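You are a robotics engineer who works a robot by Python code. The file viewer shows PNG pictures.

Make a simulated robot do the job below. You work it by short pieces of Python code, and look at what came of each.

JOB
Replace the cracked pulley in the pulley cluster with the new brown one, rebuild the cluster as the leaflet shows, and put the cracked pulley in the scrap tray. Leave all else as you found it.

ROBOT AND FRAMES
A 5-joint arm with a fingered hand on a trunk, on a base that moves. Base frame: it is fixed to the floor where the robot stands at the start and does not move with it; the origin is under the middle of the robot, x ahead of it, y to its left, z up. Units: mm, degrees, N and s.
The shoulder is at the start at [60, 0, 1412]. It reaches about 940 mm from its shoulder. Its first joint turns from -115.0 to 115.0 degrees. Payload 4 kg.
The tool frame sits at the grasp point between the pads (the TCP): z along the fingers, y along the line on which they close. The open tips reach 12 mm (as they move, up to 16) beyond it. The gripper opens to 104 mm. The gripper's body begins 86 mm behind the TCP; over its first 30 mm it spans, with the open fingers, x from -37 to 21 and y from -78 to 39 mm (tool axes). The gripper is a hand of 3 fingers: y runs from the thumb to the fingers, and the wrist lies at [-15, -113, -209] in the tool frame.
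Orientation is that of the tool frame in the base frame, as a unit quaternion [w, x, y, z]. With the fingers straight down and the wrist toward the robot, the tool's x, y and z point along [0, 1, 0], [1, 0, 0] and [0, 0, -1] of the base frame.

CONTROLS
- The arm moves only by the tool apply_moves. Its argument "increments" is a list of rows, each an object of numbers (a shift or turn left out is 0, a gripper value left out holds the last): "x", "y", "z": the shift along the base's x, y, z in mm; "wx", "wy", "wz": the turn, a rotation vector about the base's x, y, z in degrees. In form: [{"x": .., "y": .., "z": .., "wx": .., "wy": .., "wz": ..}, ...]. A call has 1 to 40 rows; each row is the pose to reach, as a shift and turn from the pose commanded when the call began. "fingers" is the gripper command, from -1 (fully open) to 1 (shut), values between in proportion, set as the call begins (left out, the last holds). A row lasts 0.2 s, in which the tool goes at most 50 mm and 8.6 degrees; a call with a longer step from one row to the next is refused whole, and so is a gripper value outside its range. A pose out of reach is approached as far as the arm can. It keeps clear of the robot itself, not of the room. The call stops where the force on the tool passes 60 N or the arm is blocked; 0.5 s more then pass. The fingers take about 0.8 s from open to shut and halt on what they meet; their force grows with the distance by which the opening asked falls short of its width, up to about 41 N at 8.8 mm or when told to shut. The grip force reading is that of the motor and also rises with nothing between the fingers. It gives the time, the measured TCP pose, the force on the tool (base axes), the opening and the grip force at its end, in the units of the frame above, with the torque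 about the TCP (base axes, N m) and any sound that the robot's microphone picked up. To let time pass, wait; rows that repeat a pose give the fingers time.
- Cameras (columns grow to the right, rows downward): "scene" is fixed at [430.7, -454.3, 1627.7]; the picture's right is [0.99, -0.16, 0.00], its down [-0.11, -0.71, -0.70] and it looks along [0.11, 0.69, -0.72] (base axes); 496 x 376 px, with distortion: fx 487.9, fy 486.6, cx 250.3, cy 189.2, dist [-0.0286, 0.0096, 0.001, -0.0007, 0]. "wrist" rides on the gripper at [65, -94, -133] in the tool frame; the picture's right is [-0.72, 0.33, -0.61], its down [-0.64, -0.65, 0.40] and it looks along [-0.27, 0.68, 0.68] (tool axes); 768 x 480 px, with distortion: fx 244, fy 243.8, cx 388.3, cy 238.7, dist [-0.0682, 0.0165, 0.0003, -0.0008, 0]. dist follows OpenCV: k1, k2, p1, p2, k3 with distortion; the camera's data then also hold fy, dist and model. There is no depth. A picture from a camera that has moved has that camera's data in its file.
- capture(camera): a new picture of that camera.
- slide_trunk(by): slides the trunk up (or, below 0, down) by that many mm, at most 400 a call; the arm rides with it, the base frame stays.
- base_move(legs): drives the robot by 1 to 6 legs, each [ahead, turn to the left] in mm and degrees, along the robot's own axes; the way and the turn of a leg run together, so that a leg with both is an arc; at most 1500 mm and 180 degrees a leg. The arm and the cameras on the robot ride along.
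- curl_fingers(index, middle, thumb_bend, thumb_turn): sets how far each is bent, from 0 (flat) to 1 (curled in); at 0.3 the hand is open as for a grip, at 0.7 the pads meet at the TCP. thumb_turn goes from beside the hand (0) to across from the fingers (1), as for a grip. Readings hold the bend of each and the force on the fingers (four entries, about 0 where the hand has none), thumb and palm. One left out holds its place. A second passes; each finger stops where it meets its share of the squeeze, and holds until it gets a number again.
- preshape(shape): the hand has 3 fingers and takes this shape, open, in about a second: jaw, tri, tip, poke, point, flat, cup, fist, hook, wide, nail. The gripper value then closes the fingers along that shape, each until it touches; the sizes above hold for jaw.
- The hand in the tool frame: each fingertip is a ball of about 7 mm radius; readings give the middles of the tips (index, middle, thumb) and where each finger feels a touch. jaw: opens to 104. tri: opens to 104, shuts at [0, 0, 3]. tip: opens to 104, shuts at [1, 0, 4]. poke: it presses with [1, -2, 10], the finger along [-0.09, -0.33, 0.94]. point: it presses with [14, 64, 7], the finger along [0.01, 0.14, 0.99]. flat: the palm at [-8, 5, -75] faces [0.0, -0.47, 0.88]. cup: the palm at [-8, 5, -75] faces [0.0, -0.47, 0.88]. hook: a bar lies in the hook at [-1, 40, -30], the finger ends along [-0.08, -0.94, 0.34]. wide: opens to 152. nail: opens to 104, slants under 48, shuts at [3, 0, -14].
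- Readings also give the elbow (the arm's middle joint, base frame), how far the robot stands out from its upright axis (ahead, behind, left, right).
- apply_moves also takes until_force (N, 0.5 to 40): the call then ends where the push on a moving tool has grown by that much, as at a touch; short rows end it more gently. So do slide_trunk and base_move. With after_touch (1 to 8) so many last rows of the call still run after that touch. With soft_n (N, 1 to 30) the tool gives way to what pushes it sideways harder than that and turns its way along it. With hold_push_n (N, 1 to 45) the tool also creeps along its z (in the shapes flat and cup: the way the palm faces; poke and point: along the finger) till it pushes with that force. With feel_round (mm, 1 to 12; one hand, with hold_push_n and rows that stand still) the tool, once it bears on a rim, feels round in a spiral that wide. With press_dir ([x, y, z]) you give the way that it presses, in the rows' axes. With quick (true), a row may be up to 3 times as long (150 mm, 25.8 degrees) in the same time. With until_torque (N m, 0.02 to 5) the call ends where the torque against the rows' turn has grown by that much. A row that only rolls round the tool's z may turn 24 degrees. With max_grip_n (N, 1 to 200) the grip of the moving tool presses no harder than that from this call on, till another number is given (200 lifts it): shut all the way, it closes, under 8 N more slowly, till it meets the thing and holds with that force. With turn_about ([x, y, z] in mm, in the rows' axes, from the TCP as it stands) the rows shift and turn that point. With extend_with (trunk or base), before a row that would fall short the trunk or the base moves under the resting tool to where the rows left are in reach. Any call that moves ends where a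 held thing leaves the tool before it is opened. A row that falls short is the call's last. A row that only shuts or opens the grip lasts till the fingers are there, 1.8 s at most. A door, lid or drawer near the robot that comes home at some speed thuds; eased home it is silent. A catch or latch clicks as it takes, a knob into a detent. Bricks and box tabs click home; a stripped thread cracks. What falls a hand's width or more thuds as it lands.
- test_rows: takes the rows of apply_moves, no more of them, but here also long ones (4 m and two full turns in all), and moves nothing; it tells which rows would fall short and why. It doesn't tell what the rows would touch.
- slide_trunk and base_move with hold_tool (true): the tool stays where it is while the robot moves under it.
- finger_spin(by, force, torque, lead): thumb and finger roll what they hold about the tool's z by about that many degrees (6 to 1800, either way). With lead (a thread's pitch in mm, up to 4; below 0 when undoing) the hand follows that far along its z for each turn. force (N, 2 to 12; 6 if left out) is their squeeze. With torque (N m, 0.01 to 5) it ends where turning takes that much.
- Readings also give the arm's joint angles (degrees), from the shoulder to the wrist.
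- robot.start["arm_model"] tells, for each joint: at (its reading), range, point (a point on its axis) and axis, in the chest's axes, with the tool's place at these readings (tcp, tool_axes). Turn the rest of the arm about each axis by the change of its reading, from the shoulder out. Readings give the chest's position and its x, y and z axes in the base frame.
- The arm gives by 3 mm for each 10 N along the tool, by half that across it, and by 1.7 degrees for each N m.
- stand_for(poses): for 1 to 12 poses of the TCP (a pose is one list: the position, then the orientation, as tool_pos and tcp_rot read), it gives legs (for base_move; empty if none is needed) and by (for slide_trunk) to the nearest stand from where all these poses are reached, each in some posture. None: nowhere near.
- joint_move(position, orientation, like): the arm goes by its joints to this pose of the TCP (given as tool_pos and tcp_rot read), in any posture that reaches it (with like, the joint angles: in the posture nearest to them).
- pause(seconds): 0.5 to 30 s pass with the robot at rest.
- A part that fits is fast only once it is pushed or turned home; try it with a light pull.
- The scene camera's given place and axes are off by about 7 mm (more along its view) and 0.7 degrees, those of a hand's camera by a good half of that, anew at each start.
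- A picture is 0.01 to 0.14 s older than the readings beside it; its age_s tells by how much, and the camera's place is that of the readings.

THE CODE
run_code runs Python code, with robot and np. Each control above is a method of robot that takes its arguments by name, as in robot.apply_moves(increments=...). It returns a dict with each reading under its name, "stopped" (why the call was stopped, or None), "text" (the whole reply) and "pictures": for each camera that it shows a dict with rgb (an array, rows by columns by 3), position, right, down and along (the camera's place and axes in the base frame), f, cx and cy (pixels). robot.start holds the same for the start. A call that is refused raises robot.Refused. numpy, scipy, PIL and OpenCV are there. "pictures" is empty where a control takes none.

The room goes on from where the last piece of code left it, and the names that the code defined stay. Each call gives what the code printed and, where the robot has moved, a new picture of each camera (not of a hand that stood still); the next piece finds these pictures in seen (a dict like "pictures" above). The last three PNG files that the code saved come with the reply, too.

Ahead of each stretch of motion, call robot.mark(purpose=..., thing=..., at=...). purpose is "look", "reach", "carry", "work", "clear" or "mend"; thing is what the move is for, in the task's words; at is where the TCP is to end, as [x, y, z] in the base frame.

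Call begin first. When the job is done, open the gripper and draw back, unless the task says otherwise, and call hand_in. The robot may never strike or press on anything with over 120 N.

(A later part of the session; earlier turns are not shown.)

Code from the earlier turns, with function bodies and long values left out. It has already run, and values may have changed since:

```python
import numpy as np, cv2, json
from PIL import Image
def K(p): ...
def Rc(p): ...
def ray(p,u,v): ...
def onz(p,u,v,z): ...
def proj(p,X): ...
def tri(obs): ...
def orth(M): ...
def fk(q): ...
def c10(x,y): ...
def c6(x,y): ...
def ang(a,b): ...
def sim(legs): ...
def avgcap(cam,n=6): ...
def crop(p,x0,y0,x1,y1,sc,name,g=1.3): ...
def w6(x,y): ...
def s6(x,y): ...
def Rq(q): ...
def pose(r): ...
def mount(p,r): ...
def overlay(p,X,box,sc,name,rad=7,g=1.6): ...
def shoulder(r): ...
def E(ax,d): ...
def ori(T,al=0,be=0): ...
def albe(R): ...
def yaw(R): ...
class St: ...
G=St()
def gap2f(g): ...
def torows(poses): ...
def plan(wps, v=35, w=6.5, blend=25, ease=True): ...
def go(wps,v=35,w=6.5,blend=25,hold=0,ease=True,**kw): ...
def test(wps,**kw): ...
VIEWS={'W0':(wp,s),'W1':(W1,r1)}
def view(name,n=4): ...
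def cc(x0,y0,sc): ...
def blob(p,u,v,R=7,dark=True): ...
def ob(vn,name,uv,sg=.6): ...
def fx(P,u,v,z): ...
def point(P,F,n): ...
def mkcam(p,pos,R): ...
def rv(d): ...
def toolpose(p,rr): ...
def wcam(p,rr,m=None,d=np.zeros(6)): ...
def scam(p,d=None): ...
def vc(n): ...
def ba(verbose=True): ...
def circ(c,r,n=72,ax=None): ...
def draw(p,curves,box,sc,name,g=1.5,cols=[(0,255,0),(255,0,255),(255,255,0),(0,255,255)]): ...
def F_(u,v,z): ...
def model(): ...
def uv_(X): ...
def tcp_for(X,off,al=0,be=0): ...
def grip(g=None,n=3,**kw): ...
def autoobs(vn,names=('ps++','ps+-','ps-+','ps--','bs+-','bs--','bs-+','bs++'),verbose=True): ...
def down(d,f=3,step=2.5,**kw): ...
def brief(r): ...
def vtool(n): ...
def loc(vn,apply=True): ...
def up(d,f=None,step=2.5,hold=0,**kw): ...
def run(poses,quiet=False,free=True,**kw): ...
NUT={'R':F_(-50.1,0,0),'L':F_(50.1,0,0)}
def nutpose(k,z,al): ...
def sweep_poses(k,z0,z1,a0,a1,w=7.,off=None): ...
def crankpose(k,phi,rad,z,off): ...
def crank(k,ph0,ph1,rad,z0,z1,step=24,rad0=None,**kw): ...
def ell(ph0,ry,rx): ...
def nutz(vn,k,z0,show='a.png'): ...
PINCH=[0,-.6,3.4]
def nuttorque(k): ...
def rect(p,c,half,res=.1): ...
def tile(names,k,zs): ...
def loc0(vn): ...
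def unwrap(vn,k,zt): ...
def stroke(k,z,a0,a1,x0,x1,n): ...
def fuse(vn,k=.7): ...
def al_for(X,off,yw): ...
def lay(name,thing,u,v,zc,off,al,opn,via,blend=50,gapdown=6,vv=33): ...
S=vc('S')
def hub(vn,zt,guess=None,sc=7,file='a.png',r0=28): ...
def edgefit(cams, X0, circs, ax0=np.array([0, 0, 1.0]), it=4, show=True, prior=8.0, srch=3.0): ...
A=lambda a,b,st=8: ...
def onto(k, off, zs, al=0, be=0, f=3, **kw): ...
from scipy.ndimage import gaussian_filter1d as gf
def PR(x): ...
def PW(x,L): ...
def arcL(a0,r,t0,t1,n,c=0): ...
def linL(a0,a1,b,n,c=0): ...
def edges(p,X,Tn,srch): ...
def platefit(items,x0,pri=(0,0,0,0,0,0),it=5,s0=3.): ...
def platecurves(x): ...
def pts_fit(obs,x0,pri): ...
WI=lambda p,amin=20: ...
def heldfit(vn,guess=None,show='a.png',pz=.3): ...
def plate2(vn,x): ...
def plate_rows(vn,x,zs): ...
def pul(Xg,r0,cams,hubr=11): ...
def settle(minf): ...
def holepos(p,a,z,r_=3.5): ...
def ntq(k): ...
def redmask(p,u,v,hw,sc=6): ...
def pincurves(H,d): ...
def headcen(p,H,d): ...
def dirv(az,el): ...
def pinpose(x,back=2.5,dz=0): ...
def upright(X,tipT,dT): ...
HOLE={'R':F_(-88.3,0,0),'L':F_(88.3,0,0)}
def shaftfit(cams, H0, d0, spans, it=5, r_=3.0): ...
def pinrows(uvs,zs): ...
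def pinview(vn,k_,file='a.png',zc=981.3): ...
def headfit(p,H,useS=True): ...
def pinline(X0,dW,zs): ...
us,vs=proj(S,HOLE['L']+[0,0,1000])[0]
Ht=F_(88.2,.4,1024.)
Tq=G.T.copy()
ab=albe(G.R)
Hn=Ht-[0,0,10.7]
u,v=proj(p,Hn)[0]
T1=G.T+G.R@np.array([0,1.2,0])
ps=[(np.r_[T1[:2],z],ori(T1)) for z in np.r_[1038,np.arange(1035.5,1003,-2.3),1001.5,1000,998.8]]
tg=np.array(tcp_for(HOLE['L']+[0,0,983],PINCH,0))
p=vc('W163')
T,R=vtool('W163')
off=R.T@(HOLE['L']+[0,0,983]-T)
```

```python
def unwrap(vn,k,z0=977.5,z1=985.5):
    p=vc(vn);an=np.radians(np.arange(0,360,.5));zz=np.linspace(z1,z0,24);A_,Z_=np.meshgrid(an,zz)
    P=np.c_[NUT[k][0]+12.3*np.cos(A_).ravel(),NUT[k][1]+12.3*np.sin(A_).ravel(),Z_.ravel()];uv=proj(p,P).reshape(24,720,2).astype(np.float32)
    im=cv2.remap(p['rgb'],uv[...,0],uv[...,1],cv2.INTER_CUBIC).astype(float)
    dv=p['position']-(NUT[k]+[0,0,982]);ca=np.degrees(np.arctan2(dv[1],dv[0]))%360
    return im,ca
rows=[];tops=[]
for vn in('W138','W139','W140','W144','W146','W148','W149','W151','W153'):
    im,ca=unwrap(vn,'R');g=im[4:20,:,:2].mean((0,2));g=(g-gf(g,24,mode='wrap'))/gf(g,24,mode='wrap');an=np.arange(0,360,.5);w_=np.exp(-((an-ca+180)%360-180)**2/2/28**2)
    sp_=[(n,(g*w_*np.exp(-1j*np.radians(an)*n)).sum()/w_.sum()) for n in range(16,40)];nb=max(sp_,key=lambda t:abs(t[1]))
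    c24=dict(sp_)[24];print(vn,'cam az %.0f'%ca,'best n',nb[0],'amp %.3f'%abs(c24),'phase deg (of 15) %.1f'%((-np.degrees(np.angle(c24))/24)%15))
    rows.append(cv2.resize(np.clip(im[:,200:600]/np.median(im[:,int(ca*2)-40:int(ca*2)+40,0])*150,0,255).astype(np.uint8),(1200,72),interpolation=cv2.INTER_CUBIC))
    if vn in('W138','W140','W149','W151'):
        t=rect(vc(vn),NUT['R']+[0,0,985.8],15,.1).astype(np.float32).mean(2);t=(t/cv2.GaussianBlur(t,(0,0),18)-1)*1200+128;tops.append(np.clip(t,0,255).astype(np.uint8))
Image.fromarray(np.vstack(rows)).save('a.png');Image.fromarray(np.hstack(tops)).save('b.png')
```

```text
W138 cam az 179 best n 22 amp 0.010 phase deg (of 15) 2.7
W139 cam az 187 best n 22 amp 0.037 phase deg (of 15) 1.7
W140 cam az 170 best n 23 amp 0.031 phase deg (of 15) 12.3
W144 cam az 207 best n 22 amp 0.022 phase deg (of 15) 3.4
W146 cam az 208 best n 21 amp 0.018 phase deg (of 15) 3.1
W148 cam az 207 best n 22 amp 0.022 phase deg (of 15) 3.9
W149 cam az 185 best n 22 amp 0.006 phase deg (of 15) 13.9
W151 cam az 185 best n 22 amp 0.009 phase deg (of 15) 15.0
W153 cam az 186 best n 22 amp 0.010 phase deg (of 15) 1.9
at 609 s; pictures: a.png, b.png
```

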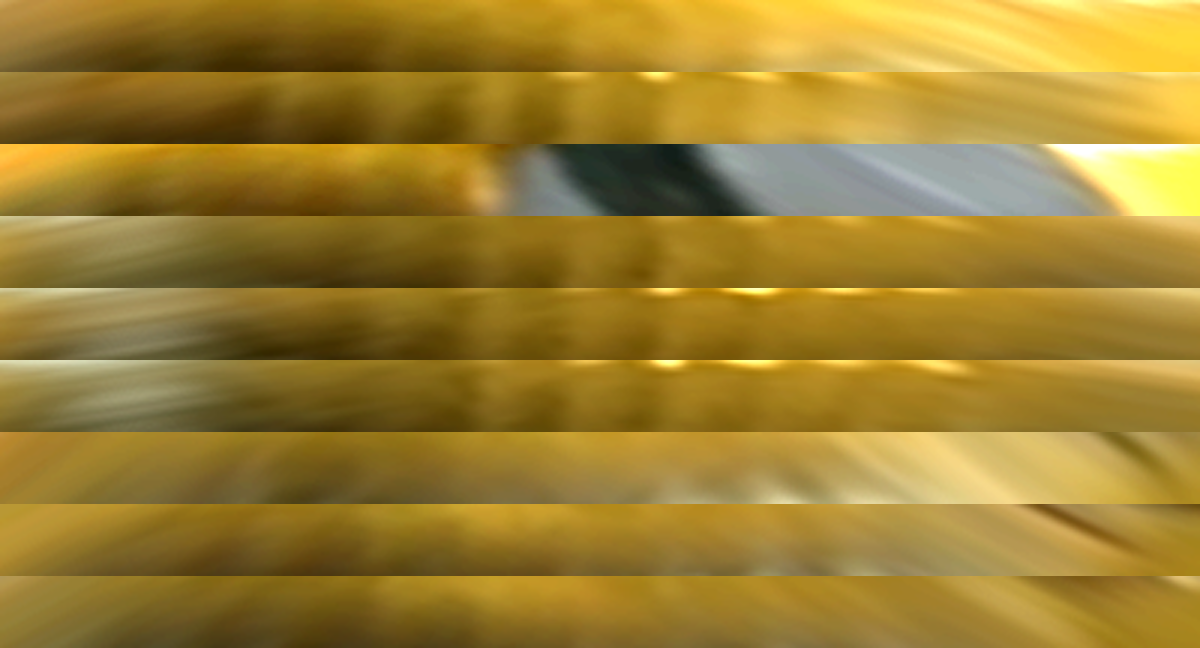

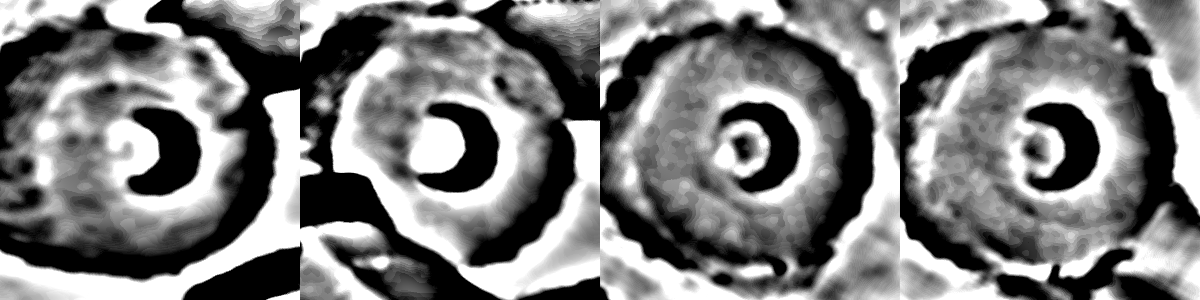

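```python
k='R';a0=-15
robot.mark(purpose='clear',thing='red pin',at=(G.T+[0,0,30]).tolist())
r=grip(40,n=1)
tg=np.array(tcp_for(NUT[k]+[0,0,981.3],PINCH,a0))
if np.linalg.norm(r['force'])<4:
    robot.mark(purpose='mend',thing='brass nut',at=tg[:3].tolist())
    Tq=G.T.copy()
    r=go([np.r_[Tq+[0,0,32],0,0],tg+[0,0,34,0,0],tg+[0,0,12,0,0],tg],v=24,blend=16,max_grip_n=25)
    view('W166');fuse('W166');T,R=vtool('W166');print('nut in tool',R.T@(NUT[k]+[0,0,981.3]-T))
    p=vc('W166');X=NUT[k]+[0,0,986];u,v=proj(p,X)[0]
    draw(p,[circ(X,12.5),circ(X,4.4),circ(X-[0,0,10],12.5)],(u-55,v-55,u+55,v+55),8,'a.png',1.8)
```

```text
t 610.8  pos [228.  380.9 985.5] al,be,yaw 0.11 0.04 48.89 F [0.5, 0.0, -0.6] M [0.01, -0.02, 0.04] gap 39.0 grip 0.0 tips [[-0.5, 27.8, 4.0], [-8.9, -4.3, -48.3], [0.4, -27.6, 2.8]] ff [0.0, 0.1, 0.0, 0.0, 0.0, 0.1] trunk 1412.0
   > mean force: [-0.28, -0.03, 0.03]
   cmd [227.38 380.45 987.48] err [ 0.62  0.45 -1.98] [ 0.07  0.04 -0.09]
t 613.5  pos [313.  270.6 983.7] al,be,yaw -14.94 0.08 50.12 F [-0.3, 0.0, -0.2] M [0.02, -0.02, 0.0] gap 38.8 grip 0.1 tips [[-0.5, 27.8, 4.0], [-8.9, -4.3, -48.3], [-0.3, -28.2, 3.5]] ff [0.0, 0.0, 0.0, 0.0, 0.0, 0.1] trunk 1412.0
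   cmd [312.51 271.77 984.41] err [ 0.49 -1.17 -0.71] [-0.02  0.08 -0.18]
loc W166 3 [313.58 270.53 984.6 ] vs cmd [0.1  0.79 0.55] [ 0.02 -0.    0.03]
nut in tool [ 1.83 -0.17  2.93]
at 614 s; pictures: scene, wrist, a.png
```

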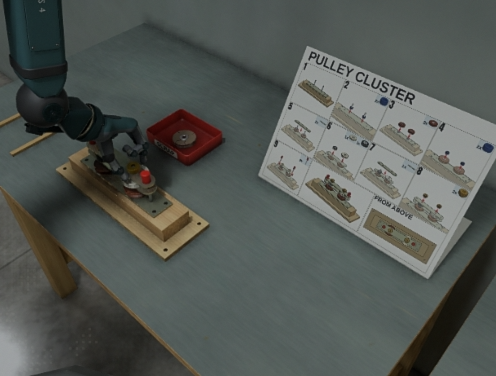

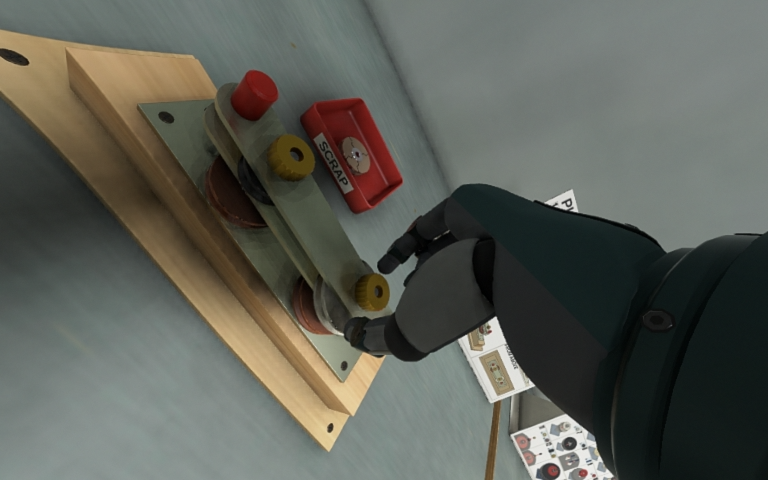

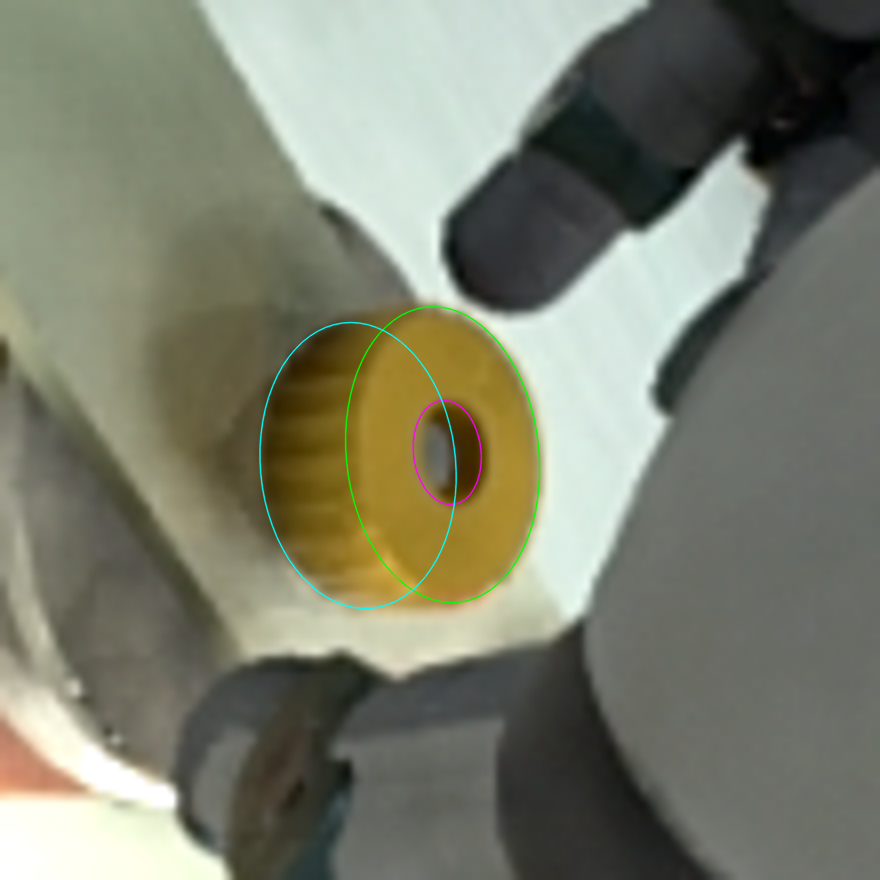

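```python
r=run([(tg[:3].copy(),ori(tg[:3],a0))]*3,free=False,fingers=1.,max_grip_n=25);settle(20);nuttorque(k)
robot.mark(purpose='mend',thing='brass nut',at=list(tcp_for(NUT[k]+[0,0,981.3],PINCH,3)[:3]))
r=run(sweep_poses(k,981.3,981.3,-15,-3,w=5.),free=False);nuttorque(k);a=-3
while ntq(k)<.2 and a<9 and not r['stopped']:
    r=run(sweep_poses(k,981.3,981.3,a,a+4,w=5.),free=False);a+=4;nuttorque(k)
view('W167');crop(VIEWS['W167'][0],310,225,450,365,6,'a.png',1.6)
```

```text
t 614.6  pos [313.2 273.4 983.1] al,be,yaw -14.79 0.03 50.28 F [-1.4, 0.8, 0.1] M [0.0, 0.02, -0.03] gap 22.0 grip 24.9 tips [[1.7, 14.8, 4.5], [-9.2, -2.8, -49.1], [0.9, -19.2, 3.5]] ff [14.3, 0.0, 0.1, 0.0, 13.6, 0.0] trunk 1411.9
   > mean force: [-0.14, 0.49, 0.36]
   > touch: [[0.2, 12.4, 4.1], -, [-1.3, -13.6, 2.8]]
   cmd [312.39 272.07 984.58] err [ 0.81  1.33 -1.48] [ 0.11  0.18 -0.07]
torque about nut -0.026 nut in tool [-0.79 -2.14  1.35]
t 616.1  pos [313.1 274.1 983.9] al,be,yaw -2.81 -0.34 33.65 F [1.6, -1.4, -2.3] M [0.0, -0.02, -0.02] gap 19.8 grip 24.8 tips [[2.2, 14.8, 4.7], [-9.3, -1.8, -58.7], [-1.8, -19.7, 1.7]] ff [18.9, 0.0, 0.0, 0.0, 18.2, 0.0] trunk 1412.0
   > touch: [[2.2, 10.7, 3.6], -, [-1.6, -13.5, 2.9]]
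   cmd [313.09 271.52 984.7 ] err [ 0.01  2.58 -0.8 ] [ 0.34 -0.18  0.23]
torque about nut -0.025 nut in tool [-2.22 -2.05  2.  ]
t 617.0  pos [312.9 273.8 984. ] al,be,yaw 1.26 -0.31 27.48 F [0.5, 0.1, -1.5] M [0.04, -0.06, 0.1] gap 18.0 grip 24.8 tips [[2.7, 14.3, 4.4], [-9.3, -2.1, -57.5], [-3.2, -17.9, 1.9]] ff [23.6, 0.0, 0.0, 0.0, 23.3, 0.0] trunk 1412.0
   > touch: [[1.1, 11.8, 3.7], -, [-1.9, -13.9, 2.2]]
   cmd [313.25 271.27 984.7 ] err [-0.35  2.53 -0.7 ] [ 0.37 -0.15  0.  ]
torque about nut 0.099 nut in tool [-2.39 -1.47  1.94]
t 618.5  pos [313.  273.6 984. ] al,be,yaw 4.77 -0.11 22.11 F [0.1, 8.5, -0.6] M [0.11, -0.02, 0.22] gap 18.0 grip 25.0 tips [[0.7, 15.0, 3.8], [-9.3, -2.1, -57.5], [0.9, -17.8, 1.8]] ff [26.6, 0.1, 0.1, 0.0, 18.7, 0.0] trunk 1411.5
   > touch: [[0.0, 12.1, 3.2], -, [0.1, -14.7, 1.2]]
   cmd [313.35 270.99 984.69] err [-0.35  2.61 -0.69] [-0.18 -0.18  0.51]
torque about nut 0.222 nut in tool [-2.41 -1.26  1.8 ]
at 618 s; pictures: scene, wrist, a.png
```

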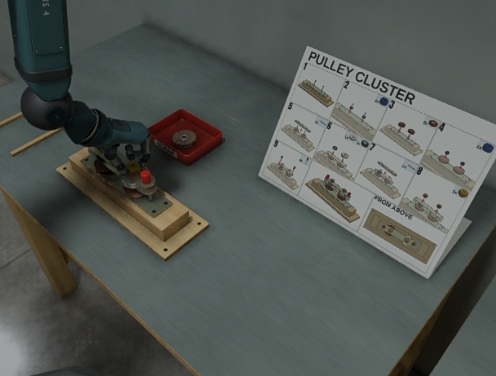

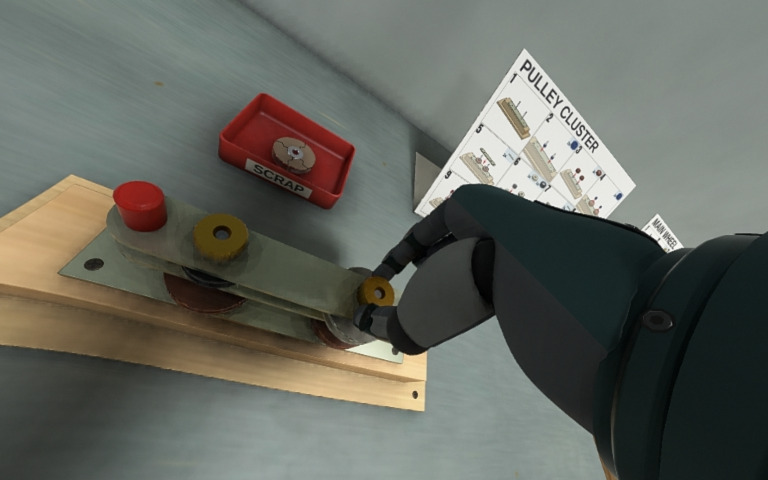

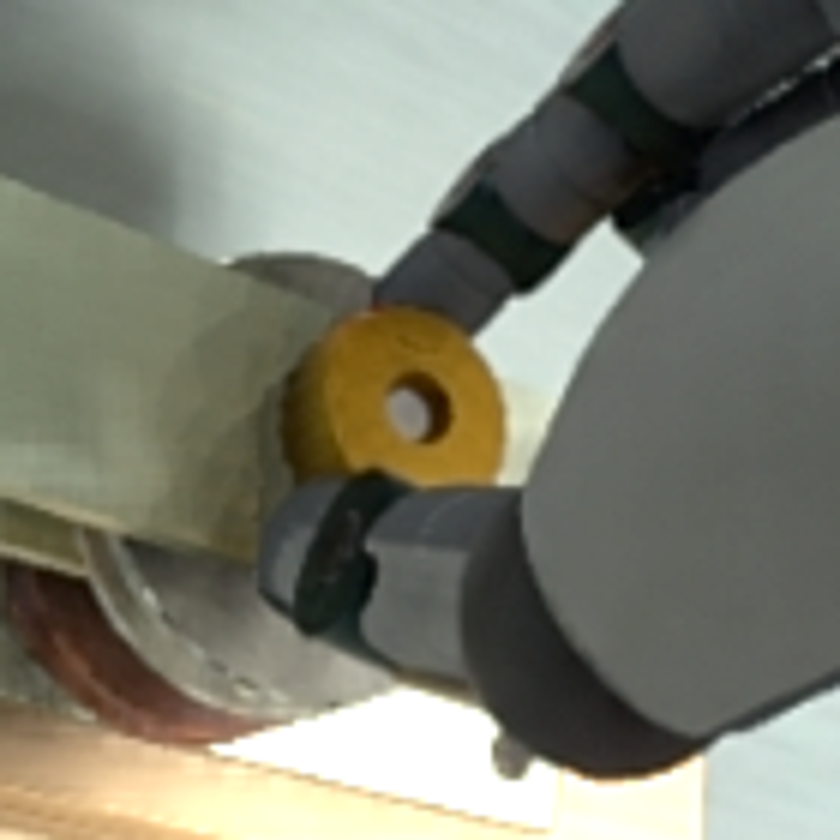

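```python
print(robot.capture(camera='wrist')['pictures']['wrist']['age_s'])
Tq=G.T.copy();fin=[205,330,1130,0,0]
first=[(Tq+[0,0,2],ori(Tq,2)),(Tq+[0,0,9],ori(Tq,1)),(Tq+[0,0,22],ori(Tq,0))]
Ts,Rs=G.T.copy(),G.R.copy();G.T,G.R=first[-1]
rest=plan([np.r_[Tq+[0,0,75],0,0],fin],v=30,blend=35,ease=False);rest+=[rest[-1]]
G.T,G.R=Ts,Rs;ps=first+rest;tx=robot.test_rows(increments=torows(ps))['text'];print(tx)
if tx.startswith('every row'):
    robot.mark(purpose='clear',thing='pulley cluster',at=fin[:3])
    r=run(ps,fingers=-1.)
    view('W168');loc0('W168');p=vc('W168');S['rgb']=avgcap('scene',12)['rgb']
    crop(S,40,95,240,265,5.5,'a.png',1.5);crop(p,200,200,500,440,4,'b.png',1.3)
```

```text
0.053
would fall short: row 8, 9, 10, 11 (row 8: joint 3 at its end (1 is at the shoulder); short by 6.0 mm and 1.0 degrees; the last pose is in reach with the trunk moved by -650.0 mm; with extend_with the robot looks for a place from which the rows are in reach)
fingertips at the last pose, as now bent (base frame): [[214.0, 342.0, 1126.0], [209.0, 323.0, 1188.0], [191.0, 318.0, 1127.0]]
at 618 s; pictures: scene, wrist
```

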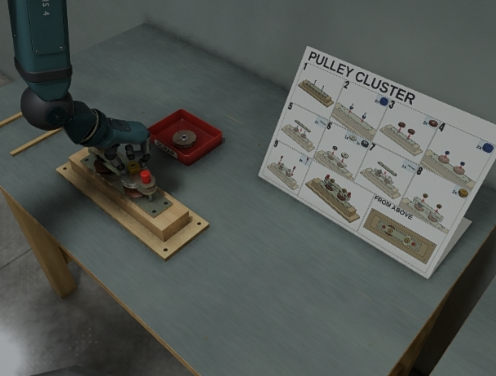

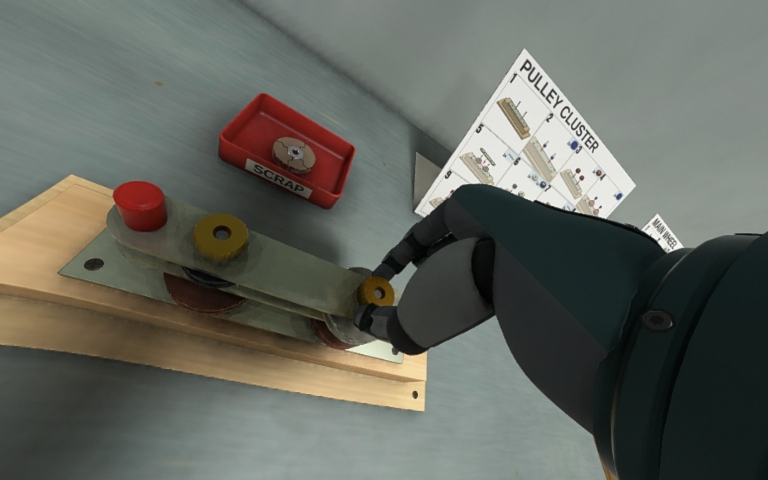

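```python
for fin in([240,370,1125,0,0],[250,385,1120,0,0],[260,390,1100,0,0]):
    G.T,G.R=first[-1]
    rest=plan([np.r_[Tq+[0,0,70],0,0],fin],v=28,blend=35,ease=False);rest+=[rest[-1]]
    G.T,G.R=Ts.copy(),Rs.copy();ps=first+rest;tx=robot.test_rows(increments=torows(ps))['text'];print(fin,tx[:150])
    if tx.startswith('every row'): break
if tx.startswith('every row'):
    robot.mark(purpose='clear',thing='pulley cluster',at=fin[:3])
    r=run(ps,fingers=-1.)
    view('W168');loc0('W168');p=vc('W168');S['rgb']=avgcap('scene',12)['rgb']
    crop(S,40,95,240,265,5.5,'a.png',1.5);crop(p,200,220,480,450,4,'b.png',1.3)
```

```text
[240, 370, 1125, 0, 0] every row is in reach
fingertips at the last pose, as now bent (base frame): [[249.0, 382.0, 1121.0], [245.0, 363.0, 1183.0], [226.0, 358.0, 1122.0]]
t 621.6  pos [ 239.8  369.2 1125.3] al,be,yaw -0.13 -0.30 46.67 F [-0.4, -0.4, 0.6] M [-0.01, 0.02, 0.05] gap 98.9 grip 0.1 tips [[-0.4, 58.4, 2.2], [-8.3, -3.7, -47.2], [-0.6, -59.9, 1.3]] ff [0.1, 0.1, 0.0, 0.0, 0.0, 0.0] trunk 1413.3
   cmd [ 239.96  369.84 1125.06] err [-0.16 -0.64  0.24] [ 0.1  -0.24 -0.02]
loc W168 5 [ 239.92  369.31 1125.74] vs cmd [0.64 0.39 0.39] [ 0.01 -0.08  0.02]
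at 622 s; pictures: scene, wrist, a.png, b.png
```

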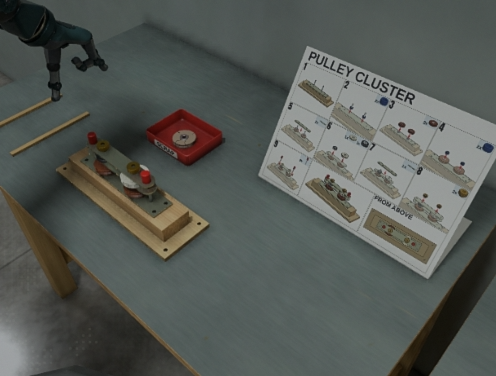

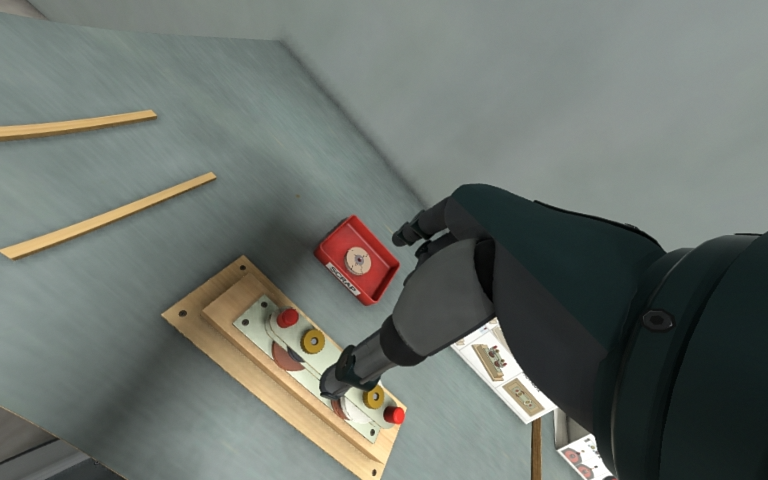

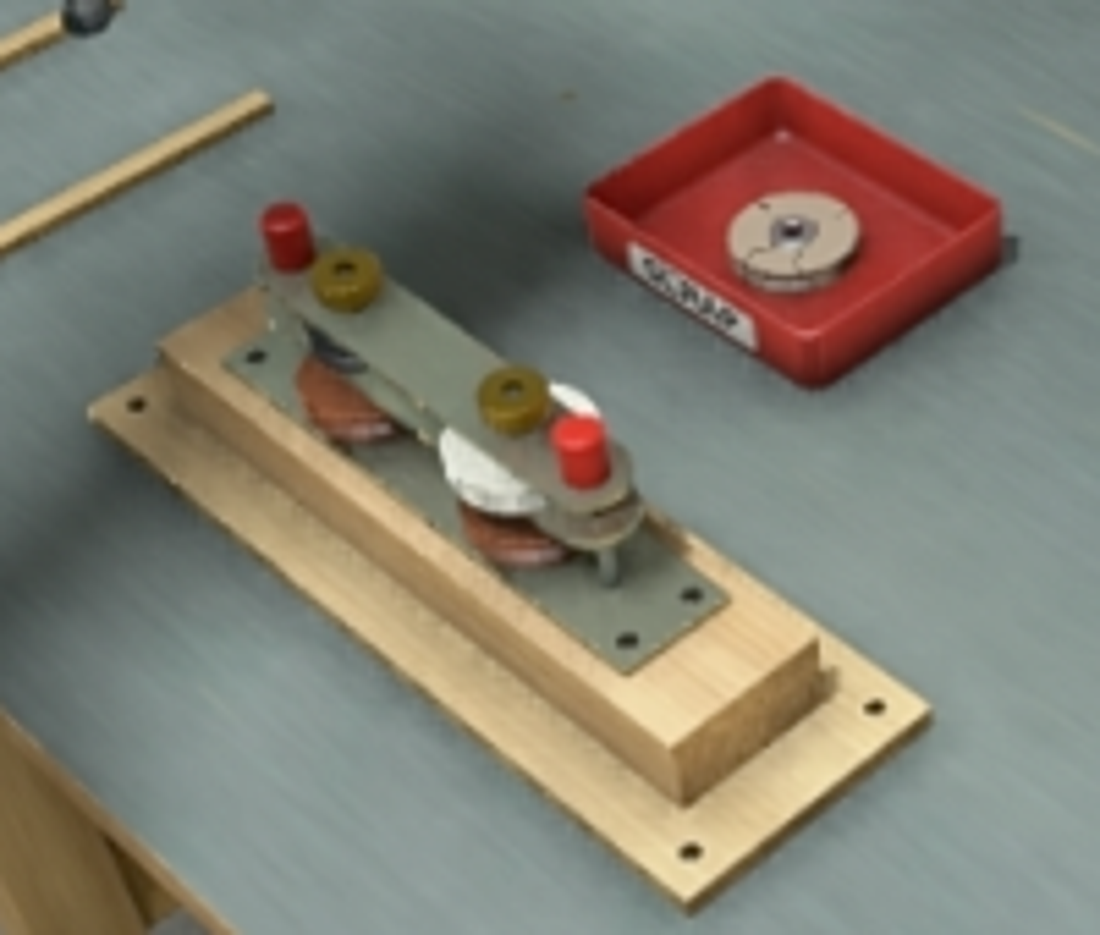

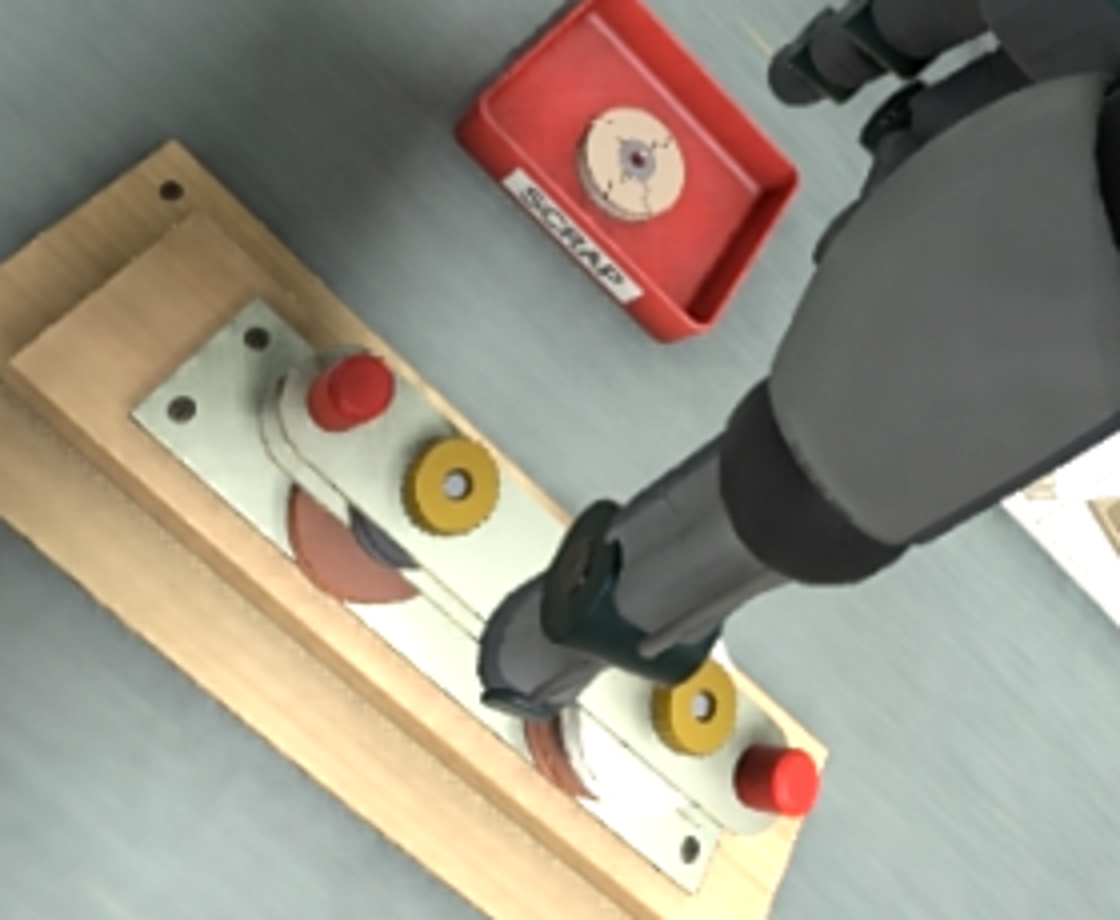

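```python
s0=robot.start['pictures']['scene']['rgb'];s1=S['rgb']
crop(s0,0,0,496,376,1.6,'t.png',1.3);a=cv2.imread('t.png');crop(s1,0,0,496,376,1.6,'t.png',1.3);b=cv2.imread('t.png');cv2.imwrite('a.png',np.hstack([a,b]))
crop(s0,70,120,180,220,7,'t.png',1.5);a=cv2.imread('t.png');crop(s1,70,120,180,220,7,'t.png',1.5);b=cv2.imread('t.png');cv2.imwrite('b.png',np.hstack([a,b]))
for kk in 'LR': headfit(p,HOLE[kk]+[0,0,981.3]);nutz('W168',kk,986,show=None)
```

```text
head [88.59  0.33] 980.64 [ 0.01 -0.01 -0.02  0.01]
loc W168 5 [ 240.12  369.59 1125.59] vs cmd [ 0.16 -0.25  0.53] [ 0.04 -0.11  0.03]
nut top 986.1 res px [0.15 0.54]
head [-87.61  -0.9 ] 981.66 [ 0. -0. -0.  0.]
loc W168 5 [ 240.12  369.59 1125.59] vs cmd [ 0.16 -0.25  0.53] [ 0.04 -0.11  0.03]
nut top 986.14 res px [ 0.05 -0.73]
at 622 s; pictures: a.png, t.png, b.png
```

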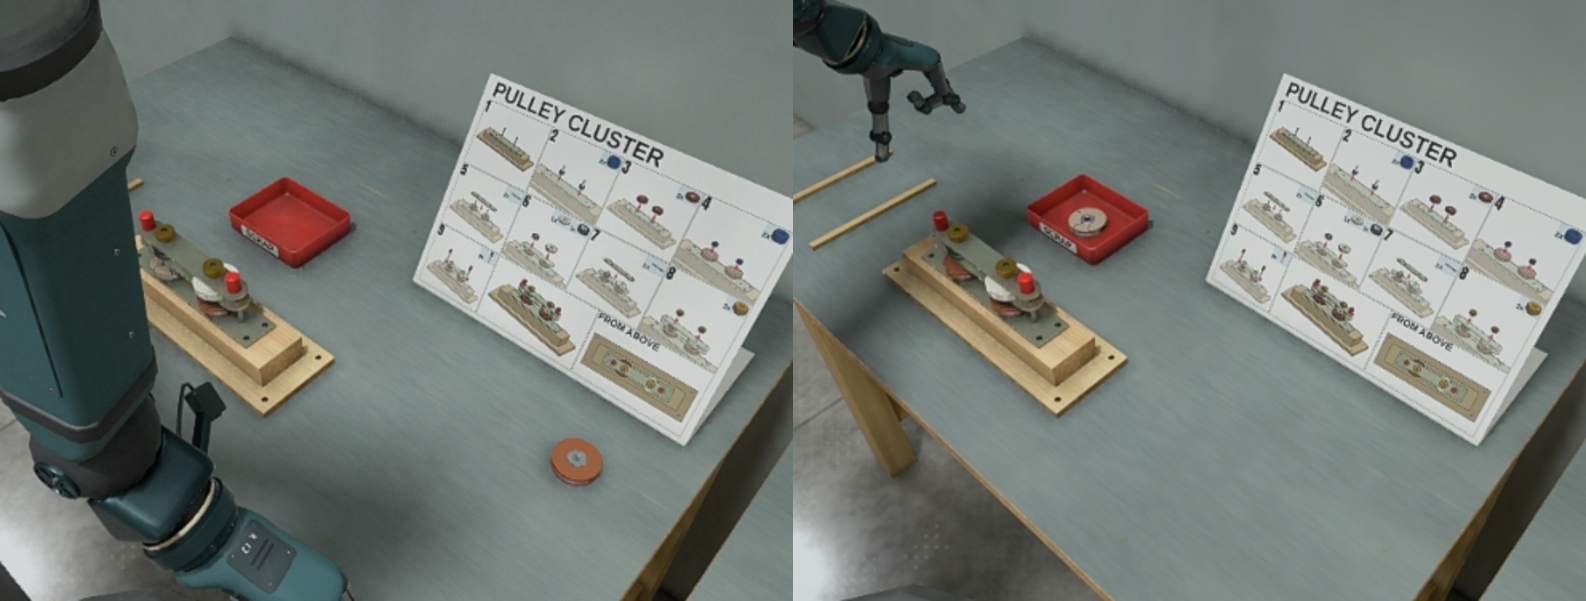

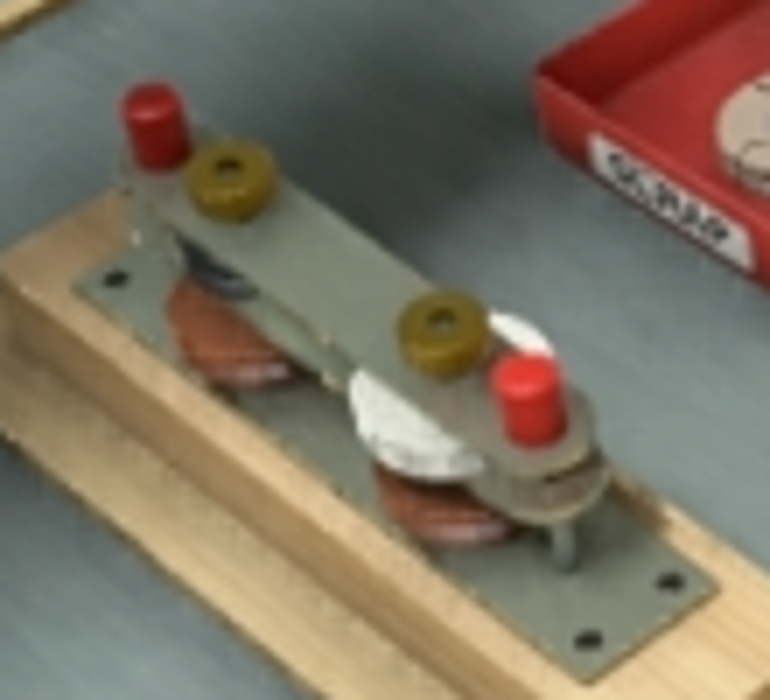

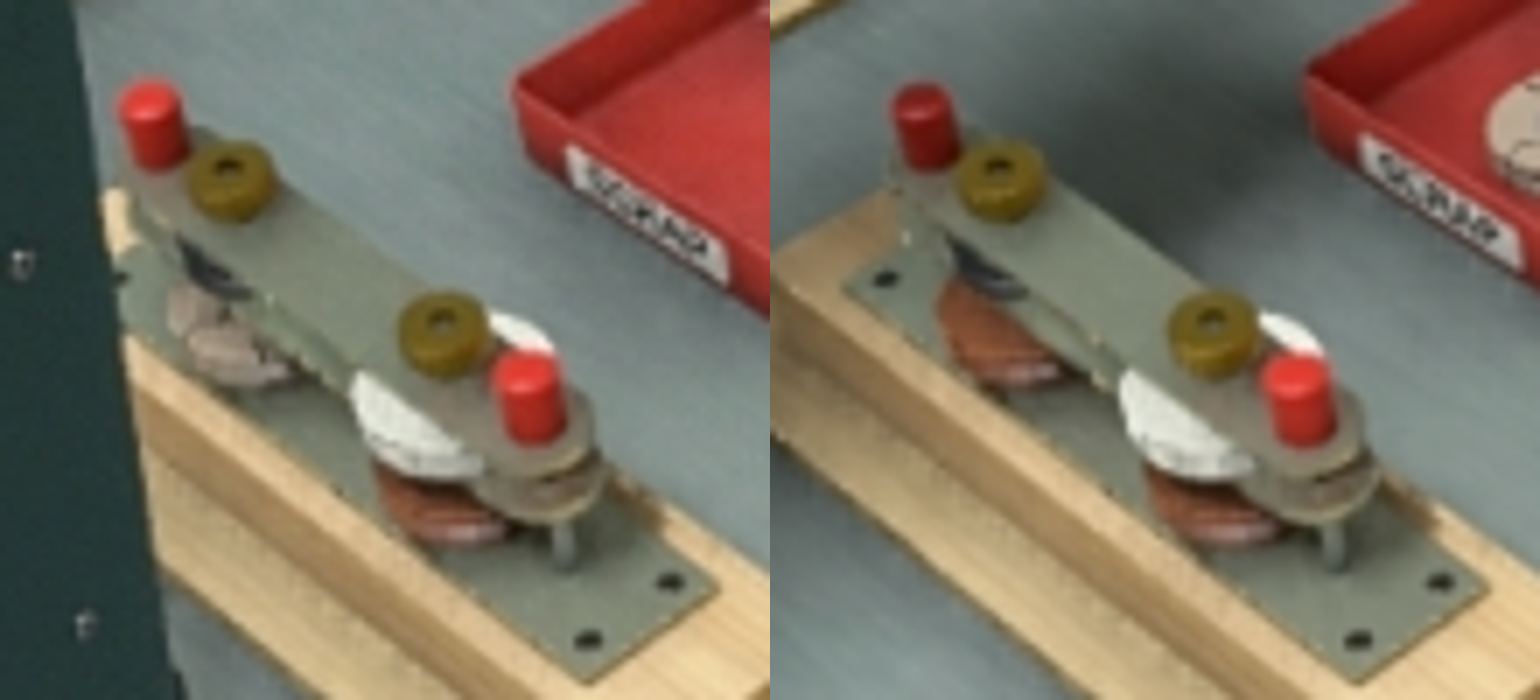

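Request:
hand_in()

```text
Handed in.
```

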